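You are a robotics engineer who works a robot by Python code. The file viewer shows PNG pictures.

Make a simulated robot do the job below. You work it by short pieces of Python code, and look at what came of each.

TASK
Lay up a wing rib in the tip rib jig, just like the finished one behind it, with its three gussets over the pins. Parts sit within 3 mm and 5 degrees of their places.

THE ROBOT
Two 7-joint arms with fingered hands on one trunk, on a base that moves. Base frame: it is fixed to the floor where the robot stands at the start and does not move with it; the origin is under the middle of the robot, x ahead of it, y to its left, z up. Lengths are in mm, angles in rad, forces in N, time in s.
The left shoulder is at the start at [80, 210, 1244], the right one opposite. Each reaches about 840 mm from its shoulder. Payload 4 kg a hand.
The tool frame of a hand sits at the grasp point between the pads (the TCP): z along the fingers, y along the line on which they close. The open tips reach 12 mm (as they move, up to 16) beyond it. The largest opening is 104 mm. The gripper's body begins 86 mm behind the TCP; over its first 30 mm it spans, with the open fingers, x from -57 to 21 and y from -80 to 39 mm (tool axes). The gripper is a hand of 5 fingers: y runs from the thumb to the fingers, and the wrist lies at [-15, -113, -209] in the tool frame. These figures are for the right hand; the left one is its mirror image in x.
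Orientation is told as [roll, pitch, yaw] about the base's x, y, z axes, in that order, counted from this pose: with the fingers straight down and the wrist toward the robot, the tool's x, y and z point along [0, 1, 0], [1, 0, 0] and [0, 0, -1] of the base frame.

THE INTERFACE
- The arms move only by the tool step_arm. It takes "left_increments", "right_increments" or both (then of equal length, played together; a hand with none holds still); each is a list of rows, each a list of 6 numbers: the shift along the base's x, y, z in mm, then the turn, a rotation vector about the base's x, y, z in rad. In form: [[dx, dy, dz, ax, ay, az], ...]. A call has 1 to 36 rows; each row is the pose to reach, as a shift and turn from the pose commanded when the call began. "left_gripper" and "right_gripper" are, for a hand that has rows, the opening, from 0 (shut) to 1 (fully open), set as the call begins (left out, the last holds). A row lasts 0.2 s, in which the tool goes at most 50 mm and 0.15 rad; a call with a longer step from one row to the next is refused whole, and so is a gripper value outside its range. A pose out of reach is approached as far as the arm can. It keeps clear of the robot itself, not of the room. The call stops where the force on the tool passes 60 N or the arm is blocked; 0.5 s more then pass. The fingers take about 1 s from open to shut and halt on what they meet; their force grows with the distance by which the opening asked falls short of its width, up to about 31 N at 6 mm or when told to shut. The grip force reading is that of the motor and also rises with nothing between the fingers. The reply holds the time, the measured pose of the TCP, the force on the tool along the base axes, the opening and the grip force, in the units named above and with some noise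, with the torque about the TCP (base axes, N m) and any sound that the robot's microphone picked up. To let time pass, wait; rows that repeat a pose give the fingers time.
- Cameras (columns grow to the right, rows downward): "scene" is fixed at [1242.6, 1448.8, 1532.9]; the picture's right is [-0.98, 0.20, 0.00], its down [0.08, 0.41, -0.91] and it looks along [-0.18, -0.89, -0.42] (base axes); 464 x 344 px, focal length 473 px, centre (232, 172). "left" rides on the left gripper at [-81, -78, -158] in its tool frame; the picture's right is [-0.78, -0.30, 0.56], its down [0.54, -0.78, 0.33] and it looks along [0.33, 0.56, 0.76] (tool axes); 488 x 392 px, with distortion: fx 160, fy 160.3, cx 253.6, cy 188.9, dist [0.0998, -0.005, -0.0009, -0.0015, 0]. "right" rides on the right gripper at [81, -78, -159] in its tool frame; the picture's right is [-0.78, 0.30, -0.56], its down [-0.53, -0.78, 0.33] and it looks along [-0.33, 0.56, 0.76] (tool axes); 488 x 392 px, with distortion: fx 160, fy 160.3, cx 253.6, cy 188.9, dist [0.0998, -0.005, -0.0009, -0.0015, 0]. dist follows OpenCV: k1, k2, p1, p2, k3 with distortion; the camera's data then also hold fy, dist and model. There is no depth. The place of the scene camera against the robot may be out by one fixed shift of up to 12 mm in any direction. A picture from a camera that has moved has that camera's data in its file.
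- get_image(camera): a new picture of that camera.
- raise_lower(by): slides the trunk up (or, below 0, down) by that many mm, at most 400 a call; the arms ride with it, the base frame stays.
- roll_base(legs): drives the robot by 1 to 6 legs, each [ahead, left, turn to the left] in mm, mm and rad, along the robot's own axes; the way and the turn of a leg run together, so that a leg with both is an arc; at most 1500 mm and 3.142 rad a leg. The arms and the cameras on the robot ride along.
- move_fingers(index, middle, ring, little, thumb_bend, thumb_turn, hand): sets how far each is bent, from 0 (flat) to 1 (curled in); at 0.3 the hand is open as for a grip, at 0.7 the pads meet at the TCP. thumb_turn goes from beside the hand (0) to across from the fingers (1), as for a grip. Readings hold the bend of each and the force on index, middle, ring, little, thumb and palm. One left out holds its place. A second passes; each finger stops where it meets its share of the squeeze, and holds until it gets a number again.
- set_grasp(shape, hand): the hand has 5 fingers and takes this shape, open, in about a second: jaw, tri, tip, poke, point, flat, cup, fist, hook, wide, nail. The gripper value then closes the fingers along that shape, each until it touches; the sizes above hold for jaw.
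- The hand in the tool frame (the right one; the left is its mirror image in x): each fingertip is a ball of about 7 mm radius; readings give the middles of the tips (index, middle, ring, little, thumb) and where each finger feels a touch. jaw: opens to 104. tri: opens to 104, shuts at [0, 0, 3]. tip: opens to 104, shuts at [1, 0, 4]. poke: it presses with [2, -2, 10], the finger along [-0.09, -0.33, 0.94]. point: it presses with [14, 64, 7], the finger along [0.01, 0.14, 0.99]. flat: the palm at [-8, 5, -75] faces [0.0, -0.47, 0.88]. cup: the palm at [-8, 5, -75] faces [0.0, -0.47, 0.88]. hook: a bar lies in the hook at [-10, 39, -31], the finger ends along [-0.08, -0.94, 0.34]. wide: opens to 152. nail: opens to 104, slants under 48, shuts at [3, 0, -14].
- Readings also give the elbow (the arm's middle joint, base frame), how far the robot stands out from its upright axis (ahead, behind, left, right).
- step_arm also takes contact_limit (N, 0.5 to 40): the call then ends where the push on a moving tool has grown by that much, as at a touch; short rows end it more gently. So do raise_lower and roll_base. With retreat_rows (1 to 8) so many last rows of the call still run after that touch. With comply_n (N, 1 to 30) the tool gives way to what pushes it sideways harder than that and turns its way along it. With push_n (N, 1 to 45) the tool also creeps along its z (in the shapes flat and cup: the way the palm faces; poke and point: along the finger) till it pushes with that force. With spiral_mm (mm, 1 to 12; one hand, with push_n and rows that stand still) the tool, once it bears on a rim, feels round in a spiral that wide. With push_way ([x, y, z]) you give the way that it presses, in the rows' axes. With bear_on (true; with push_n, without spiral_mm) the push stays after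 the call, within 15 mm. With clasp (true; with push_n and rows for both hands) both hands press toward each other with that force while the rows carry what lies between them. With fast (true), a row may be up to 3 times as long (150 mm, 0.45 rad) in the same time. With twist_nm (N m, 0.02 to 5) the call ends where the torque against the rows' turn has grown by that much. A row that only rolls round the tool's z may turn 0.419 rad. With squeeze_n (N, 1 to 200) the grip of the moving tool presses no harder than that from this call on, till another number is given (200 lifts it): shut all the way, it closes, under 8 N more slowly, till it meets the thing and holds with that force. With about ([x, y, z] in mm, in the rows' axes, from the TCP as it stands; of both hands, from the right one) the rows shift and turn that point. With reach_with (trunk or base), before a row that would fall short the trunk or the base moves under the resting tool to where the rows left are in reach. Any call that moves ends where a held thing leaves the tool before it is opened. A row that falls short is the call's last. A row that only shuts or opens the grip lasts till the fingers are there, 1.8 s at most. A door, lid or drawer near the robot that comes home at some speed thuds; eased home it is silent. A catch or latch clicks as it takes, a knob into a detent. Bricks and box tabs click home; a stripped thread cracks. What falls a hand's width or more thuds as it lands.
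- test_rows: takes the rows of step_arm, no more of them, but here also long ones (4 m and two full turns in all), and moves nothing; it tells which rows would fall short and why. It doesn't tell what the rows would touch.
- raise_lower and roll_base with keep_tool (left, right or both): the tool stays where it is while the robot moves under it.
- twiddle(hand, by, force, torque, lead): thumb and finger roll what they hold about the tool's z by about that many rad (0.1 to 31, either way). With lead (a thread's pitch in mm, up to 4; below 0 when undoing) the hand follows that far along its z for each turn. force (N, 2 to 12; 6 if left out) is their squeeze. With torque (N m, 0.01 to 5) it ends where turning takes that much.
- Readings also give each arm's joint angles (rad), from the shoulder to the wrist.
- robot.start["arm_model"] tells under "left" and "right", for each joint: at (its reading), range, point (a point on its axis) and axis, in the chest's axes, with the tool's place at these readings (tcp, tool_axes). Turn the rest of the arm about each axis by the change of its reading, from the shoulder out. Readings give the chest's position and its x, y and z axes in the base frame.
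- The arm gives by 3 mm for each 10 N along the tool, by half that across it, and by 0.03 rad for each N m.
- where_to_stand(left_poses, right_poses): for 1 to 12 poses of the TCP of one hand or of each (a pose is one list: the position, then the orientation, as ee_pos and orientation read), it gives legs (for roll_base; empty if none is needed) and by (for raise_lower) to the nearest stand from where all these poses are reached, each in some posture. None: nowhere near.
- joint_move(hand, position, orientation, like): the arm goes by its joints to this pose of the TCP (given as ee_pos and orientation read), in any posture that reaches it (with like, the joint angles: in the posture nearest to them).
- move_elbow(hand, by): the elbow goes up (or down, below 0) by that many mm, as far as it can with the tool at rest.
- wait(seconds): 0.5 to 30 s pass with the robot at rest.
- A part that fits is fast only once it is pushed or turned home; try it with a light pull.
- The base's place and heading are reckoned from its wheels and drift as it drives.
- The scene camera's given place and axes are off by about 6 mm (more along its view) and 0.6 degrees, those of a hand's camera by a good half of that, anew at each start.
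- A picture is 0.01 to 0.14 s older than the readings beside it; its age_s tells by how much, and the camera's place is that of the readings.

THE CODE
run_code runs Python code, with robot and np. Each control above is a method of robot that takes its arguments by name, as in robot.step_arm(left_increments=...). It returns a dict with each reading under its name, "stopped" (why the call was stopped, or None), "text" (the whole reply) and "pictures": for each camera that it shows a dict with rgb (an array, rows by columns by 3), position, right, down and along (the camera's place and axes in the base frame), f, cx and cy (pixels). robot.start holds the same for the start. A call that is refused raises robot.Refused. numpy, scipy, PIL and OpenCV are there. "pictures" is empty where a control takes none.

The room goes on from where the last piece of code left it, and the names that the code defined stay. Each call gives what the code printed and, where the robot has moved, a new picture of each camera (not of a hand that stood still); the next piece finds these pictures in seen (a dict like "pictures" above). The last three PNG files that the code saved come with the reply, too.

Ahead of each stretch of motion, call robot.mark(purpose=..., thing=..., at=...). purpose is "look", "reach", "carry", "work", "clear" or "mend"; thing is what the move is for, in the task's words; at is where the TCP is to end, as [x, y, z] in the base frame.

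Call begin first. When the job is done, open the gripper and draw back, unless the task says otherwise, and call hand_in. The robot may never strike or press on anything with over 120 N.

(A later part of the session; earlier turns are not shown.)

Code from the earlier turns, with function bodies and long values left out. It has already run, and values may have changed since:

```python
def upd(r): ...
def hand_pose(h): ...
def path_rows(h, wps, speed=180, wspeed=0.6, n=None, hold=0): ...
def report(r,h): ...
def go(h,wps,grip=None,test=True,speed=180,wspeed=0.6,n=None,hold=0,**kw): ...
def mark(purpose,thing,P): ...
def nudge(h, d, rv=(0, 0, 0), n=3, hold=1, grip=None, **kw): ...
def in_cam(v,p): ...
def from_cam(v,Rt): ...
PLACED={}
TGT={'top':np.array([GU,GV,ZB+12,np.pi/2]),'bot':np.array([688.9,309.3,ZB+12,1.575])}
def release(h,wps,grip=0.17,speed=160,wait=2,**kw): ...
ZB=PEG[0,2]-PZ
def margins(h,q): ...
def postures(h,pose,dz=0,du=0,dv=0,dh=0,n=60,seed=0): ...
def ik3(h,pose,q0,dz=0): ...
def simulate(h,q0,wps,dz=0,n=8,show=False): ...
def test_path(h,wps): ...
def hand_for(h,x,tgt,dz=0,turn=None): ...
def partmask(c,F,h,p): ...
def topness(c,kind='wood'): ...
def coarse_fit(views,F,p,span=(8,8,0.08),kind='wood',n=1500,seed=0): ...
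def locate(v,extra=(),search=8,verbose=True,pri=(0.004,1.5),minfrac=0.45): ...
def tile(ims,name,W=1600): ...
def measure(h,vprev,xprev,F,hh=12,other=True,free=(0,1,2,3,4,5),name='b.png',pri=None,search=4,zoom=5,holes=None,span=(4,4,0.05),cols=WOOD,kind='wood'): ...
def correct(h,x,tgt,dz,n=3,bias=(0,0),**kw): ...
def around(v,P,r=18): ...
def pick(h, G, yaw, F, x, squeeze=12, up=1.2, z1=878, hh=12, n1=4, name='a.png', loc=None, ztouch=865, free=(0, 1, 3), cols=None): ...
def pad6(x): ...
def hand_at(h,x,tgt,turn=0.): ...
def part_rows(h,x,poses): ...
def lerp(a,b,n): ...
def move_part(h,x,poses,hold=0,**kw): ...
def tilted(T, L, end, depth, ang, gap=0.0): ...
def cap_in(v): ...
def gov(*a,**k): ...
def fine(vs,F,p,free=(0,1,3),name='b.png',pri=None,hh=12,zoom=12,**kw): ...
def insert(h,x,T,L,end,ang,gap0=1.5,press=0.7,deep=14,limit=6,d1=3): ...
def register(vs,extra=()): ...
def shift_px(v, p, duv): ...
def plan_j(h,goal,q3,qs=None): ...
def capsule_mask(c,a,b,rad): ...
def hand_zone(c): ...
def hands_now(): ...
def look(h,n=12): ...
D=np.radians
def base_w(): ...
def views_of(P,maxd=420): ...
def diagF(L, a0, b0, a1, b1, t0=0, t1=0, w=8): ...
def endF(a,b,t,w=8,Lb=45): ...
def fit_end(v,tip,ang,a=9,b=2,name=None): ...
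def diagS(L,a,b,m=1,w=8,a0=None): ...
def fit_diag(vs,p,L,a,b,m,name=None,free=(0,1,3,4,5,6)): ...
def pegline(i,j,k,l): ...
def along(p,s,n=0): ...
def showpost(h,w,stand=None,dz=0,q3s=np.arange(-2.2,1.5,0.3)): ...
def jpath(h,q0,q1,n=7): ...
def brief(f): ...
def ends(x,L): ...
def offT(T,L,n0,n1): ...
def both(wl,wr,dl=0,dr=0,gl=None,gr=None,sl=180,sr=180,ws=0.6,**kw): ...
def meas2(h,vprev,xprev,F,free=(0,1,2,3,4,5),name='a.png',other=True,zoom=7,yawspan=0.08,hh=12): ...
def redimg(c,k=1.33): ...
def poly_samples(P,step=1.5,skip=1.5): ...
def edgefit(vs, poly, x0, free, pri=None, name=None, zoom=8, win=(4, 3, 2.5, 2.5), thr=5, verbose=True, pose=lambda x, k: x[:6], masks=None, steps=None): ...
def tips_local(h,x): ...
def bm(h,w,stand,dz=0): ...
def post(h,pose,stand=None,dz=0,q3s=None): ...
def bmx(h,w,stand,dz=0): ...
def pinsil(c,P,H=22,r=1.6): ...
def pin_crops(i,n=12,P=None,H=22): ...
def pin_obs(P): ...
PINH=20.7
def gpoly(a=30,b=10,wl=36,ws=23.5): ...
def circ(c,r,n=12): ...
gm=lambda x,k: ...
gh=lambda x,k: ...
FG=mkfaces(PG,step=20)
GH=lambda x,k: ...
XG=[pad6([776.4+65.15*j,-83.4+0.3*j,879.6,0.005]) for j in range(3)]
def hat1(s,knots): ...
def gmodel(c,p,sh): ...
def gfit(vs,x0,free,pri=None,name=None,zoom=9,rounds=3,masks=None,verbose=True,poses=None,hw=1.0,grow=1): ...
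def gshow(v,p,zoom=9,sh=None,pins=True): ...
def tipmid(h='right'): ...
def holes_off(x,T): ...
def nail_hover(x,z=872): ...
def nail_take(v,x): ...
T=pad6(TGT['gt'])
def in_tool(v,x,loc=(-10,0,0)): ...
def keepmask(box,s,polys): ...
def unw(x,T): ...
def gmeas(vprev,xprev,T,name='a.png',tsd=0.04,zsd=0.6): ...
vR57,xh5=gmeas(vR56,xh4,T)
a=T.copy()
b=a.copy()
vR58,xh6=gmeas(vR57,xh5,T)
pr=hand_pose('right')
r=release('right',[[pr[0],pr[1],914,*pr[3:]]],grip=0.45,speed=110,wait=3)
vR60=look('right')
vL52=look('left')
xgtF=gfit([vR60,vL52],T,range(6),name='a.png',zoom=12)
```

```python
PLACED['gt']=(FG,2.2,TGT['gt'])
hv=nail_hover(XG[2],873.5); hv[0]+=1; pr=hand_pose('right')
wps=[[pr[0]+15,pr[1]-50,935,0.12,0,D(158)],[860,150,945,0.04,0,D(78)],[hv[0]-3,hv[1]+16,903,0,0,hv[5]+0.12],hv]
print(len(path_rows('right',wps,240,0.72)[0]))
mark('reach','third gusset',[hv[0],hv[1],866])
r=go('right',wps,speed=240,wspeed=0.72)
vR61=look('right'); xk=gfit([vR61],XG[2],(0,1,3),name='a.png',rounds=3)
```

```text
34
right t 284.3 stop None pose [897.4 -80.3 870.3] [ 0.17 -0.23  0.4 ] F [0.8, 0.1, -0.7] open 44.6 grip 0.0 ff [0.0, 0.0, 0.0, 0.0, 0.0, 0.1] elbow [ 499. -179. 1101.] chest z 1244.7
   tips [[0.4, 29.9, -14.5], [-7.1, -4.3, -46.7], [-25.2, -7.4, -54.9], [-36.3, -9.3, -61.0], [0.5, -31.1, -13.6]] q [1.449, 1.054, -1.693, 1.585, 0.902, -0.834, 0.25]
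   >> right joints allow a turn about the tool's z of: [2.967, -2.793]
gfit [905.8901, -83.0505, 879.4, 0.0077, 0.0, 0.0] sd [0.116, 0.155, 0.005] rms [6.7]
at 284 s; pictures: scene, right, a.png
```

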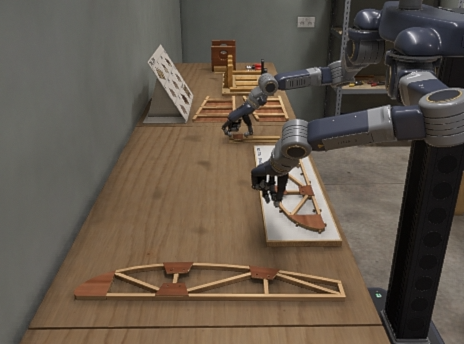

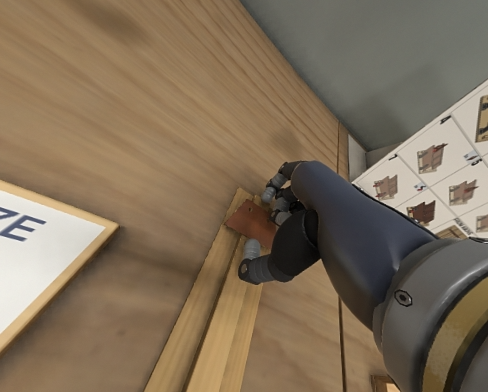

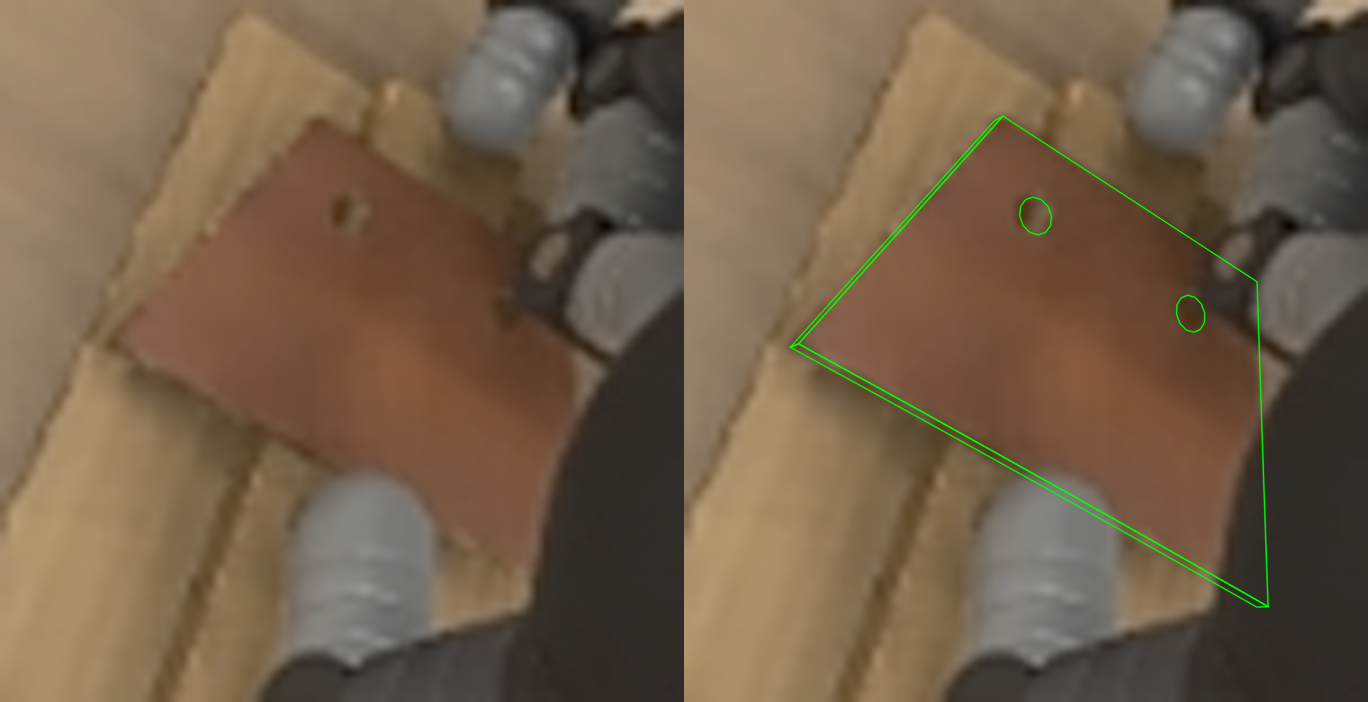

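```python
x_=xk.copy(); x_[0]-=0.5
vR62,xk2=nail_take(vR61,x_)
```

```text
shift [-1.2 -1.7] height 5.4
right t 285.7 stop None pose [896.3 -81.6 864.6] [ 0.17 -0.23  0.4 ] F [0.6, -0.3, 4.3] open 47.3 grip 0.1 ff [0.6, 0.0, 0.0, 0.1, 3.0, 0.0] elbow [ 498. -173. 1100.] chest z 1244.7
   tips [[1.0, 30.5, -14.2], [-7.1, -4.3, -46.7], [-25.2, -7.4, -54.9], [-36.3, -9.3, -61.0], [1.0, -31.5, -15.4]] q [1.452, 1.045, -1.698, 1.573, 0.901, -0.822, 0.239]
   >> right joints allow a turn about the tool's z of: [3.142, -2.793]
[[5.5, 27.7, -6.4], None, None, None, [-3.7, -26.3, -6.5]]
gfit [905.8555, -82.5265, 879.4, 0.0087, 0.0, 0.0] sd [0.106, 0.153, 0.005] rms [6.0]
left over [0.1 0.2] 0.4
right t 287.2 stop None pose [894.9 -82.  863.9] [ 0.17 -0.23  0.4 ] F [-1.1, 0.1, 3.9] open 35.3 grip 5.3 ff [6.1, 0.0, 0.0, 0.0, 6.3, 0.0] elbow [ 495. -175. 1098.] chest z 1244.7
   tips [[0.9, 24.8, -14.5], [-8.0, -2.7, -53.7], [-25.3, -6.7, -61.1], [-35.8, -8.8, -67.0], [2.0, -25.9, -14.9]] q [1.452, 1.044, -1.7, 1.571, 0.899, -0.82, 0.237]
   >> right joints allow a turn about the tool's z of: [3.142, -2.793]
[[-0.6, 20.3, -9.5], None, None, None, [-0.8, -20.8, -8.5]]
gfit [905.3481, -82.7414, 879.4, 0.0317, 0.0, 0.0] sd [0.136, 0.145, 0.006] rms [5.7]
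at 287 s; pictures: scene, right, b.png, a.png
```

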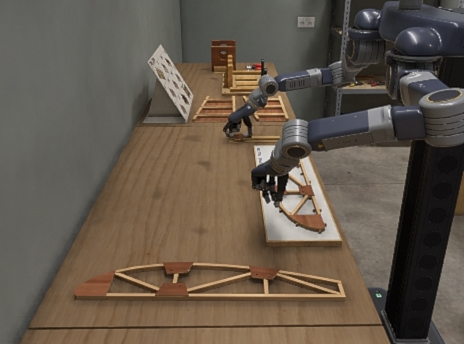

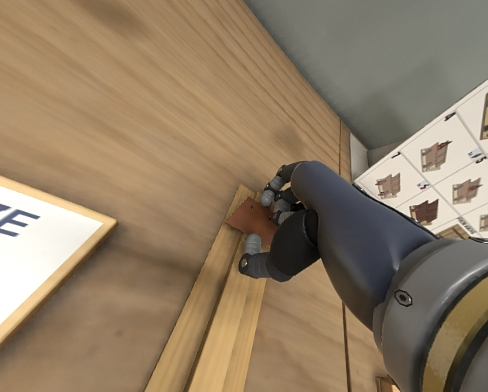

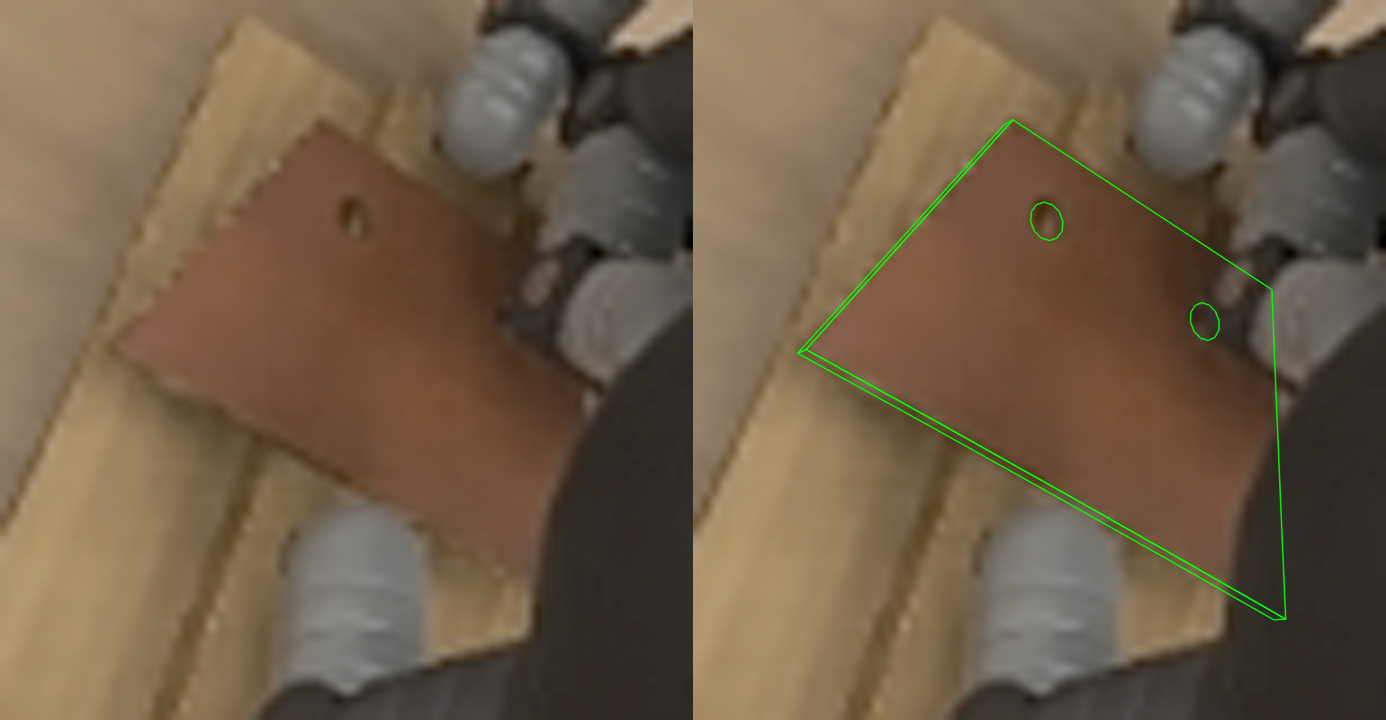

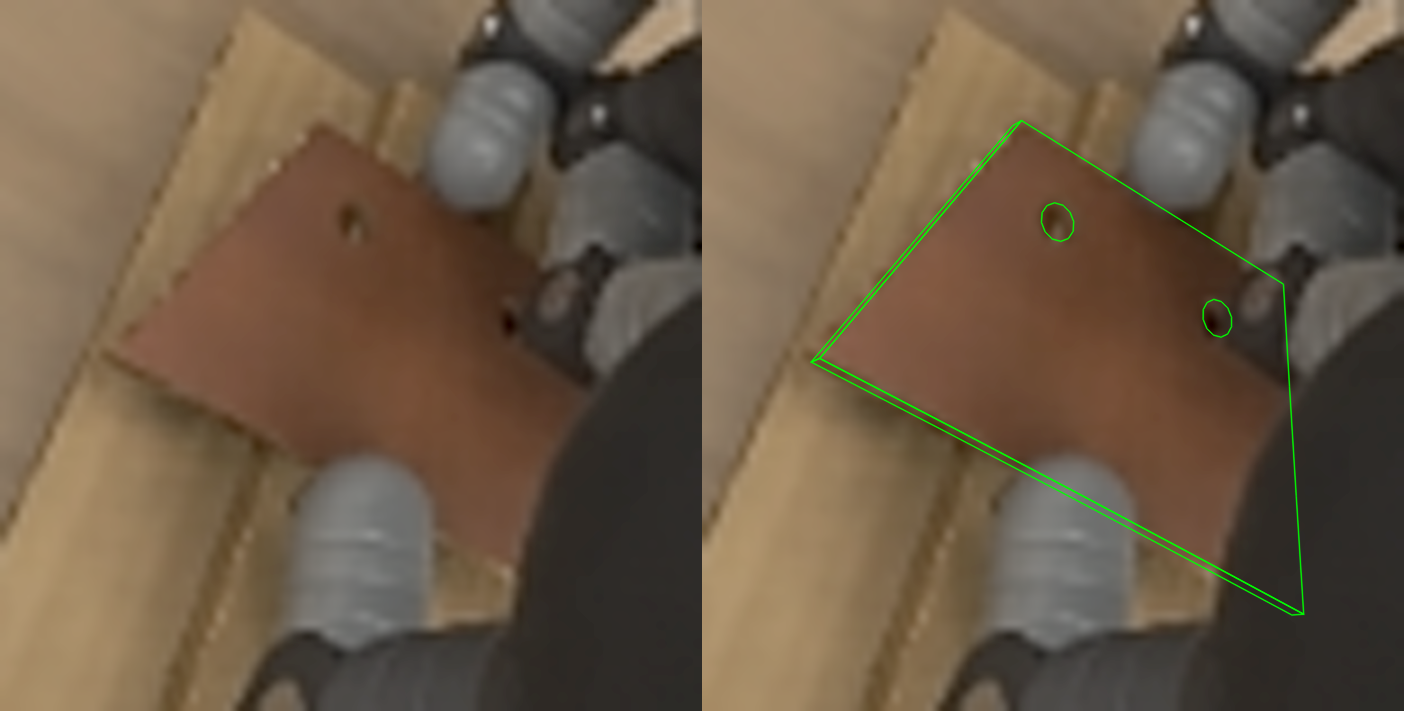

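```python
T=pad6(TGT['gr'])
mark('carry','third gusset',hand_at('right',xk2,T,turn=D(168)))
r=upd(robot.step_arm(right_increments=[[0,0,z,0,0,0] for z in (4,12,20,28,34)])); report(r,'right'); print(r.get('right_touch'))
vR63=look('right'); p=from_cam(vR63,in_cam(vR62,xk2)); print(p)
xk3=gfit([vR63],p,range(6),pri={2:(p[2]+0.3,0.6),4:(-0.08,0.05),5:(0,0.03)},name='b.png'); print(in_tool(vR63,xk3))
assert 30<r['right_opening']<38 and abs(xk3[4])<0.25
Th=T.copy(); Th[2]=913.5; hov=hand_at('right',xk3,Th,turn=D(168)); pr=hand_pose('right'); print(hov)
wps=[[pr[0]-8,pr[1]+40,932,0.02,0,D(34)],[835,120,940,0.06,0,D(104)],[hov[0]+9,hov[1]-16,921,*hov[3:5],hov[5]-0.2],hov]
print(len(path_rows('right',wps,230,0.72)[0]))
r=go('right',wps,speed=230,wspeed=0.72); print(r.get('right_touch'))
vR64,xk4=gmeas(vR63,xk3,T)
```

```text
right t 288.7 stop None pose [895.  -81.6 899. ] [ 0.17 -0.23  0.4 ] F [0.3, 0.1, -0.2] open 34.3 grip 5.1 ff [4.8, 0.0, 0.0, 0.1, 4.6, 0.0] elbow [ 497. -181. 1107.] chest z 1244.7
   tips [[0.9, 24.8, -14.5], [-8.1, -2.6, -57.0], [-24.8, -5.5, -64.8], [-36.4, -5.3, -68.9], [2.0, -25.9, -14.9]] q [1.456, 1.096, -1.646, 1.634, 0.942, -0.895, 0.253]
   >> right joints allow a turn about the tool's z of: [2.967, -2.793]
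[[-1.7, 19.9, -8.1], None, None, None, [-2.5, -20.5, -6.7]]
[905.5811 -82.9185 911.9946   0.0331  -0.0023  -0.0001]
gfit [904.3582, -81.6551, 912.6544, 0.009, -0.1145, -0.0121] sd [0.284, 0.293, 0.509, 0.006, 0.013, 0.014] rms [7.3]
(array([ -2.07,  -3.37, -12.77]), 184.39)
[762.973  224.9693 900.0651   0.1174   0.0083   2.9382]
31
right t 295.8 stop None pose [764.4 223.7 898.5] [  6.47   0.63 168.21] F [-0.3, 1.1, 0.4] open 34.2 grip 5.0 ff [3.9, 0.1, 0.1, 0.0, 3.9, 0.0] elbow [ 744.  -24. 1144.] chest z 1243.8
   tips [[0.9, 24.8, -14.5], [-8.1, -2.6, -57.0], [-25.2, -4.9, -63.5], [-36.8, -6.7, -69.0], [2.7, -26.2, -15.5]] q [0.349, 1.225, -1.644, 1.333, 1.81, -1.735, -1.874]
   >> right joints allow a turn about the tool's z of: [3.316, -1.571]
[[-1.6, 20.5, -8.6], None, None, None, [-0.8, -20.7, -7.0]]
locate right [18, 27, 28, 30, 31, 32, 35, 36, 37, 38, 39, 40] rms 0.09 [-0.6  2.2  0.2] [0.3 0.6 0.3]
locate left [0, 1, 2, 3, 4, 6, 7, 8, 9, 19, 20, 21, 26] rms 0.08 [0.2 0.3 1. ] [-2.5  1.4 -0.3]
pred [754.7706 228.2975 913.8614   2.9368  -0.0037   0.0035]
gfit [754.0986, 229.0201, 912.6456, 2.9132, -0.0436, 0.0221] sd [0.079, 0.097, 0.172, 0.004, 0.007, 0.006] rms [12.5, 12.9]
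holes off [[-0.13, 0.65], [0.56, 0.47]] underside over pin tips [5.4 6.6]
(array([ -2.51,  -2.54, -11.79]), 185.7)
at 296 s; pictures: scene, right, b.png, a.png
```

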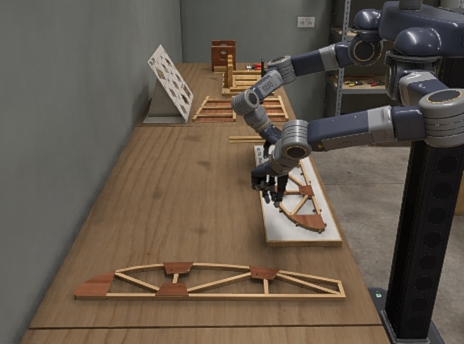

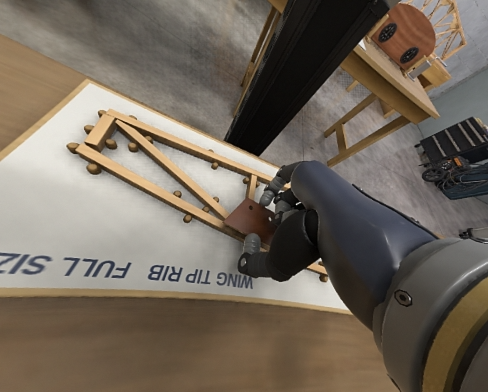

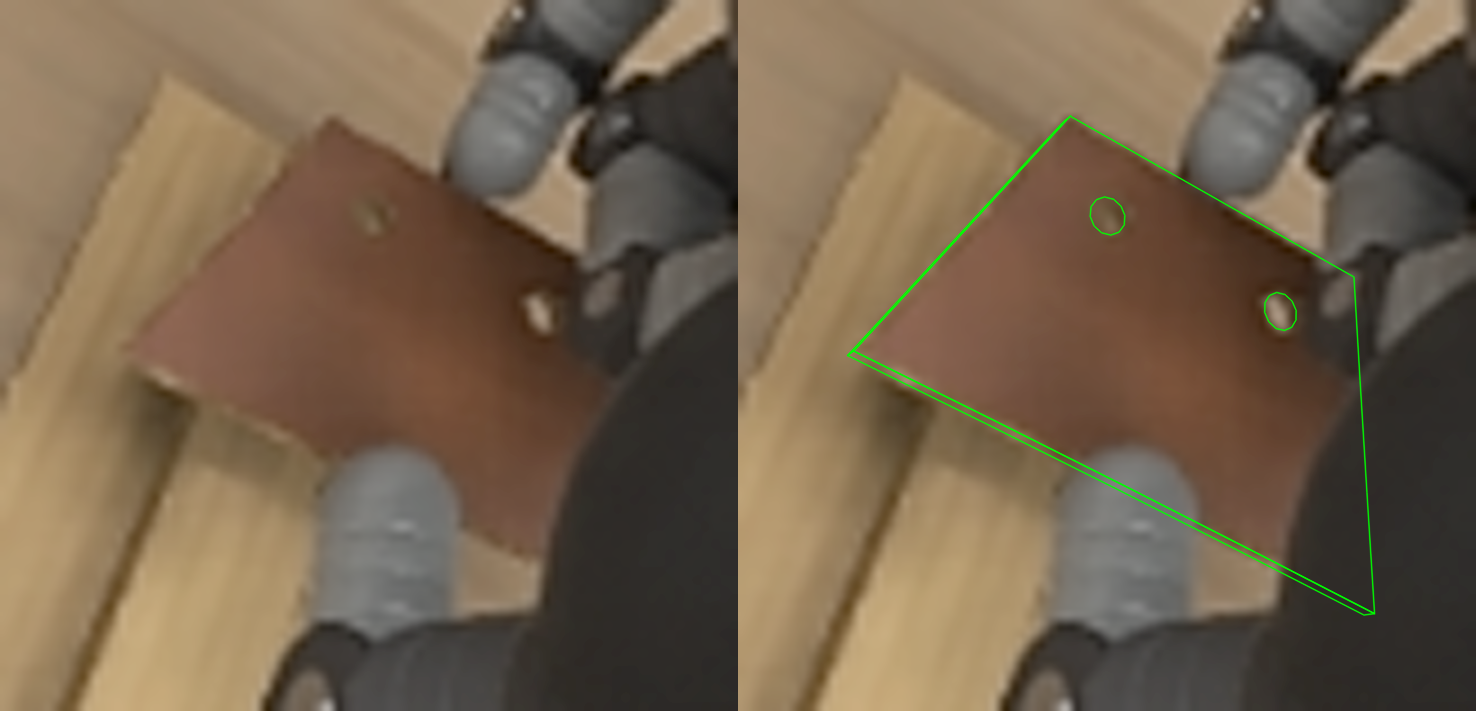

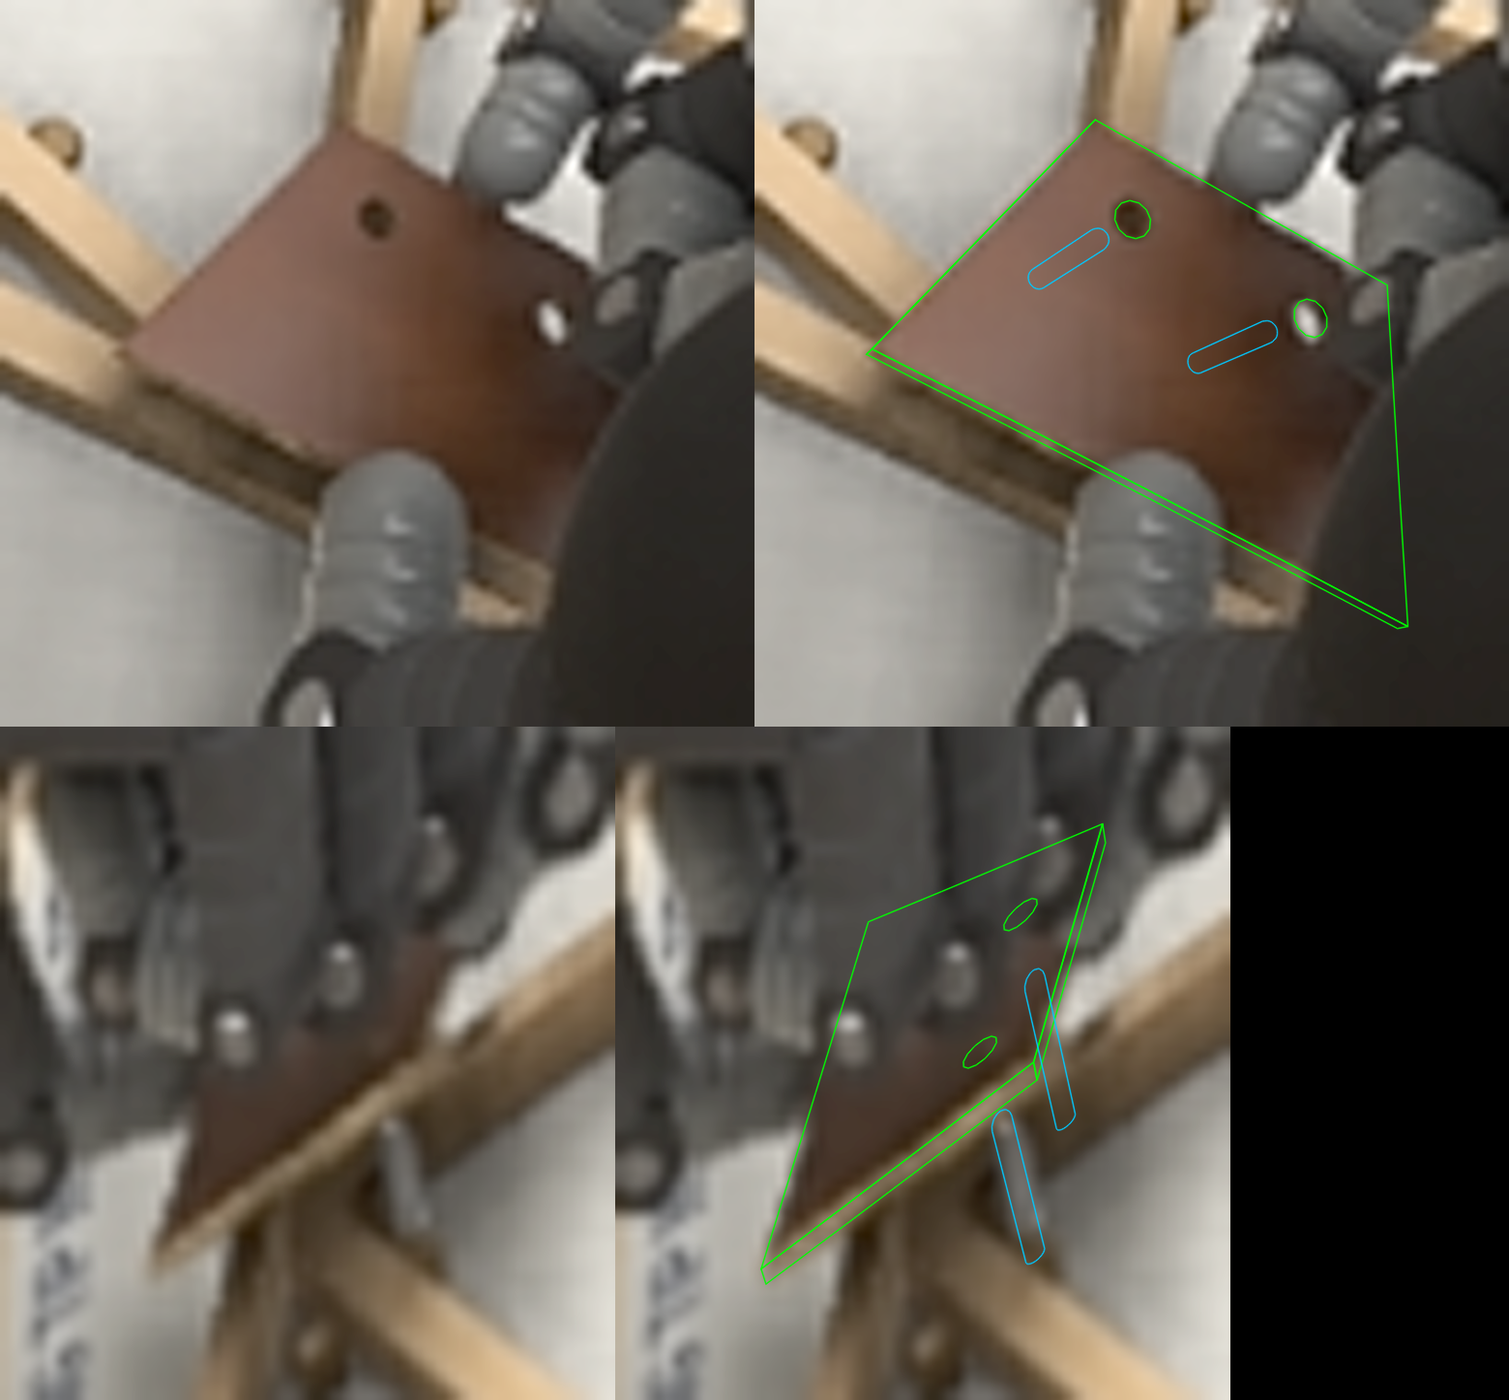

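```python
print(T, xk4, hand_pose('right'))
pre=T.copy(); pre[2]=ZB+PINH+2.2+2.5; pre[4]=-0.02
print(pre)
r=move_part('right',xk4,lerp(xk4,pre,2),hold=1)
vR65,xk5=gmeas(vR64,xk4,T)
print(xk5)
```

```text
[753.95   228.54   897.7398   2.94     0.       0.    ] [754.0986 229.0201 912.6456   2.9132  -0.0436   0.0221] [764.3805 223.7398 898.5      0.113    0.011    2.9359]
[753.95   228.54   909.1398   2.94    -0.02     0.    ]
right t 296.5 stop None pose [762.6 227.3 895.1] [  7.85  -0.63 169.76] F [0.4, -0.4, 0.7] open 34.2 grip 5.3 ff [4.1, 0.0, 0.0, 0.0, 4.1, 0.1] elbow [ 745.  -19. 1144.] chest z 1243.8
   tips [[0.9, 24.8, -14.5], [-8.1, -2.6, -57.0], [-25.2, -4.9, -63.5], [-36.8, -6.7, -69.0], [2.9, -25.7, -15.4]] q [0.312, 1.22, -1.649, 1.285, 1.819, -1.763, -1.901]
   >> right joints allow a turn about the tool's z of: [3.316, -1.396]
[[-3.0, 19.5, -7.5], None, None, None, [-1.9, -20.0, -7.4]] [-0.01, 0.01, 0.01]
locate right [27, 28, 30, 31, 32, 35, 36, 37, 38, 39, 40] rms 0.09 [-0.8  0.5  0.4] [0.9 1.8 0.7]
locate left [0, 1, 2, 3, 4, 6, 7, 8, 9, 19, 20, 21, 26] rms 0.08 [-0.   0.5  1. ] [-2.5  1.4 -0.3]
pred [753.9797 229.3424 908.6501   2.9408  -0.0182  -0.0019]
gfit [753.8322, 229.6293, 908.287, 2.9526, -0.0433, 0.0019] sd [0.092, 0.094, 0.173, 0.004, 0.007, 0.006] rms [13.7, 7.5]
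holes off [[0.07, 1.16], [-0.27, 1.2]] underside over pin tips [1.1 2.2]
(array([ -2.92,  -2.35, -11.52]), 186.19)
[753.8322 229.6293 908.287    2.9526  -0.0433   0.0019]
at 297 s; pictures: scene, right, a.png
```

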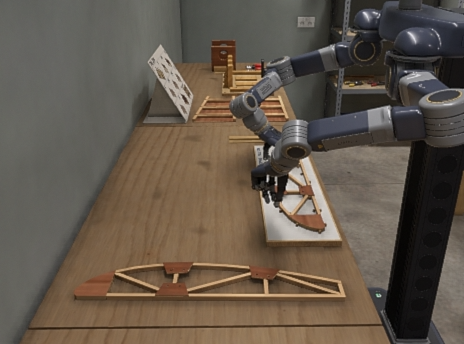

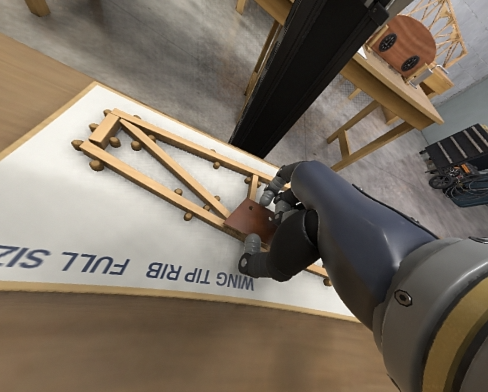

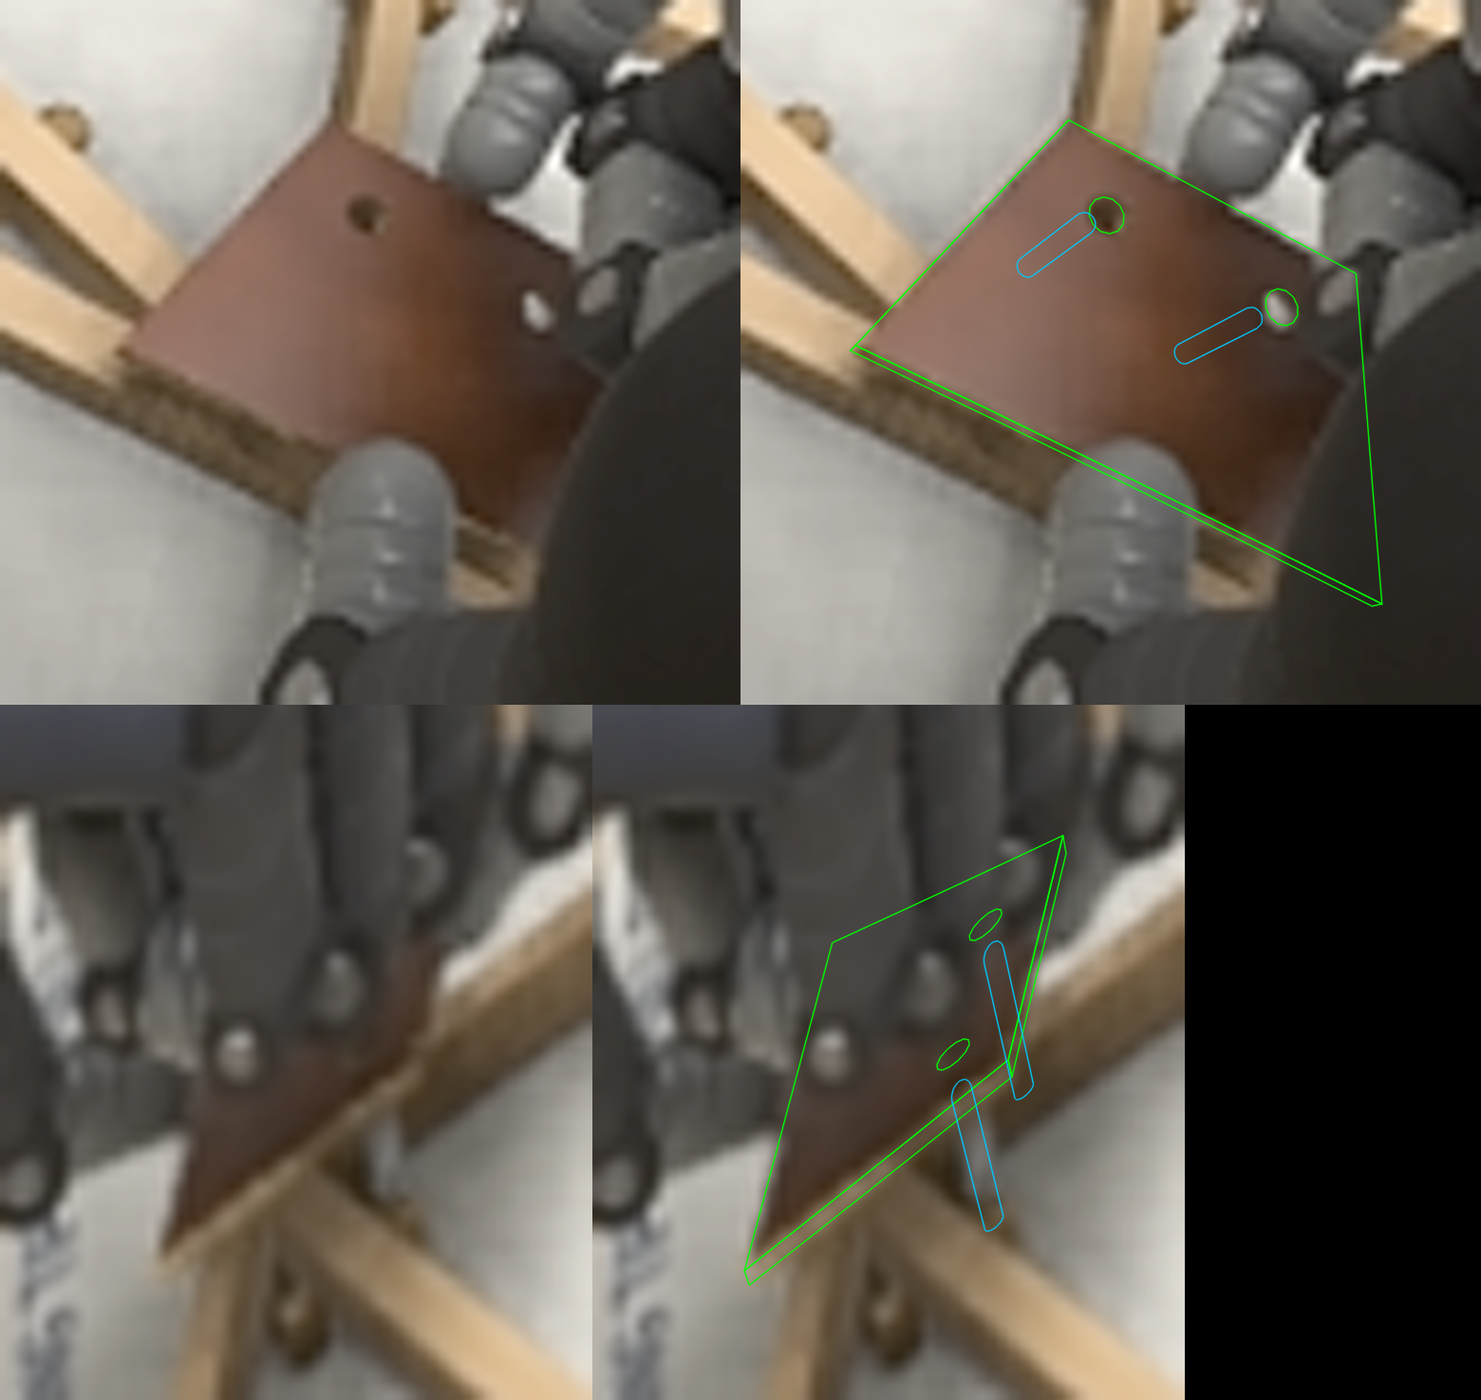

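```python
x=xk5.copy()
a=x.copy(); a[0]+=0.07; a[1]-=0.9; a[3]-=0.007; a[2]-=0.2
b=a.copy(); b[2]=ZB+PINH-2.2
r=move_part('right',x,[a]+lerp(a,b,5),contact_limit=1.5)
vR66,xk6=gmeas(vR65,xk5,T)
print(xk6)
```

```text
right t 298.1 stop None pose [764.1 224.  888.1] [  7.91  -0.57 169.3 ] F [0.6, 0.3, 0.2] open 34.2 grip 5.2 ff [4.2, 0.0, 0.0, 0.0, 4.1, 0.1] elbow [ 747.  -22. 1141.] chest z 1243.8
   tips [[0.9, 24.8, -14.5], [-8.1, -2.6, -57.0], [-25.2, -4.9, -63.5], [-36.8, -6.7, -69.0], [2.9, -25.7, -15.4]] q [0.318, 1.208, -1.655, 1.276, 1.808, -1.754, -1.908]
   >> right joints allow a turn about the tool's z of: [3.316, -1.396]
[[-3.0, 19.9, -8.4], None, None, None, [-1.7, -19.8, -6.7]] [0.01, 0.04, 0.01]
locate right [27, 28, 30, 31, 32, 35, 36, 37, 38, 39, 40] rms 0.09 [-2.2  0.6  0. ] [ 0.7  0.7 -0.4]
locate left [0, 1, 2, 3, 4, 6, 7, 8, 9, 19, 20, 21, 26] rms 0.07 [0.  0.5 1. ] [-2.5  1.4 -0.3]
pred [754.0929 228.0904 901.9753   2.9441  -0.0408   0.0019]
gfit [754.6513, 227.925, 902.7953, 2.9425, -0.0265, -0.0245] sd [0.087, 0.098, 0.19, 0.003, 0.008, 0.006] rms [13.5, 7.9]
holes off [[0.69, -0.55], [0.63, -0.55]] underside over pin tips [-4.2 -3.5]
(array([ -2.78,  -2.92, -12.07]), 185.45)
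[754.6513 227.925  902.7953   2.9425  -0.0265  -0.0245]
at 298 s; pictures: scene, right, a.png
```

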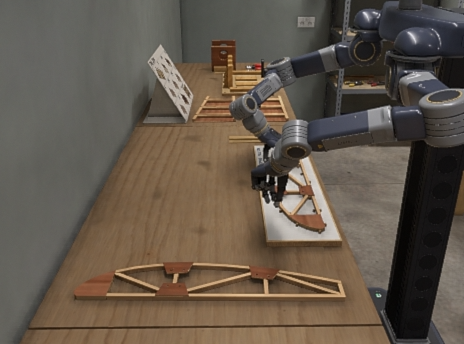

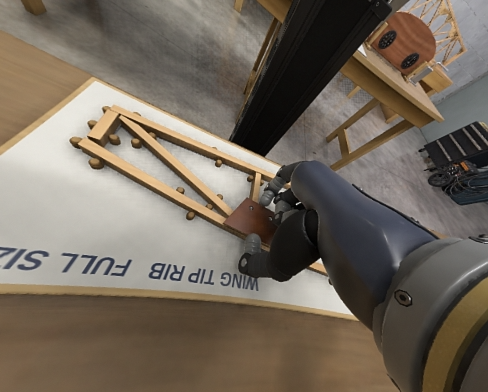

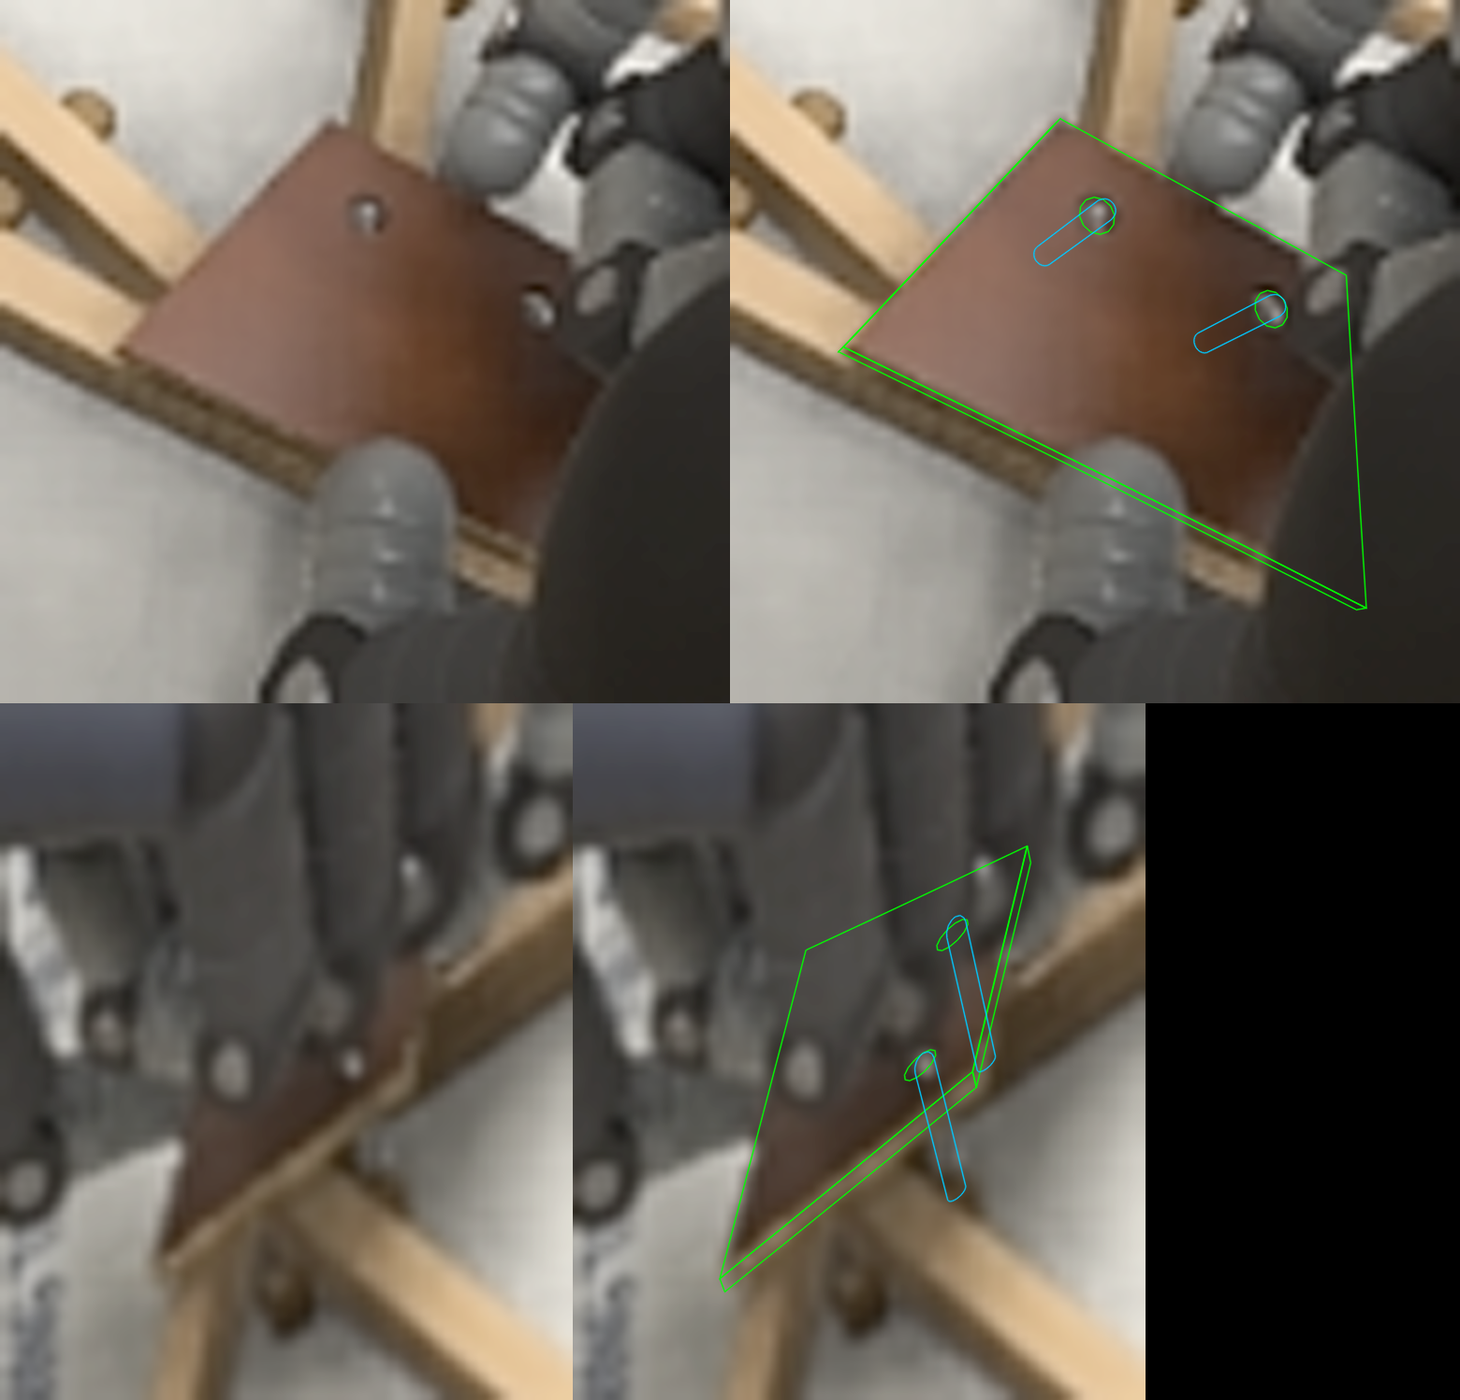

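```python
x=xk6.copy()
b=x.copy(); b[0]-=0.3; b[1]+=0.3; b[2]=T[2]+0.8
r=move_part('right',x,lerp(x,b,4),contact_limit=2.5)
vR67,xk7=gmeas(vR66,xk6,T)
print(xk7, hand_pose('right'))
```

```text
right t 299.3 stop None pose [762.8 222.9 885.1] [  7.91  -0.57 169.3 ] F [0.7, 0.7, -0.4] open 34.2 grip 5.2 ff [4.2, 0.0, 0.0, 0.0, 4.0, 0.0] elbow [ 747.  -20. 1140.] chest z 1243.8
   tips [[0.9, 24.8, -14.5], [-8.1, -2.6, -57.0], [-25.2, -4.9, -63.5], [-36.8, -6.7, -69.0], [2.9, -25.7, -15.4]] q [0.318, 1.201, -1.658, 1.272, 1.801, -1.751, -1.909]
   >> right joints allow a turn about the tool's z of: [3.316, -1.396]
[[-3.1, 20.9, -7.8], None, None, None, [-1.7, -19.8, -7.7]] [0.01, -0.01, 0.01]
locate right [27, 28, 30, 31, 32, 35, 36, 37, 38, 39, 40] rms 0.09 [-1.4 -0.7  0.6] [ 0.6  1.4 -0.6]
locate left [0, 1, 2, 3, 4, 6, 7, 8, 9, 19, 20, 21, 26] rms 0.08 [-0.1  0.6  0.9] [-2.5  1.4 -0.3]
pred [754.1278 227.6945 899.6752   2.942   -0.028   -0.0245]
gfit [753.5311, 227.9, 899.2229, 2.947, -0.0371, 0.0028] sd [0.111, 0.117, 0.221, 0.004, 0.01, 0.009] rms [13.8, 5.9]
holes off [[-0.3, -0.57], [-0.49, -0.55]] underside over pin tips [-7.9 -6.9]
(array([ -2.94,  -2.3 , -11.9 ]), 185.91)
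[753.5311 227.9    899.2229   2.947   -0.0371   0.0028] [762.8055 222.9279 885.1      0.138   -0.01     2.9549]
at 299 s; pictures: scene, right, a.png
```

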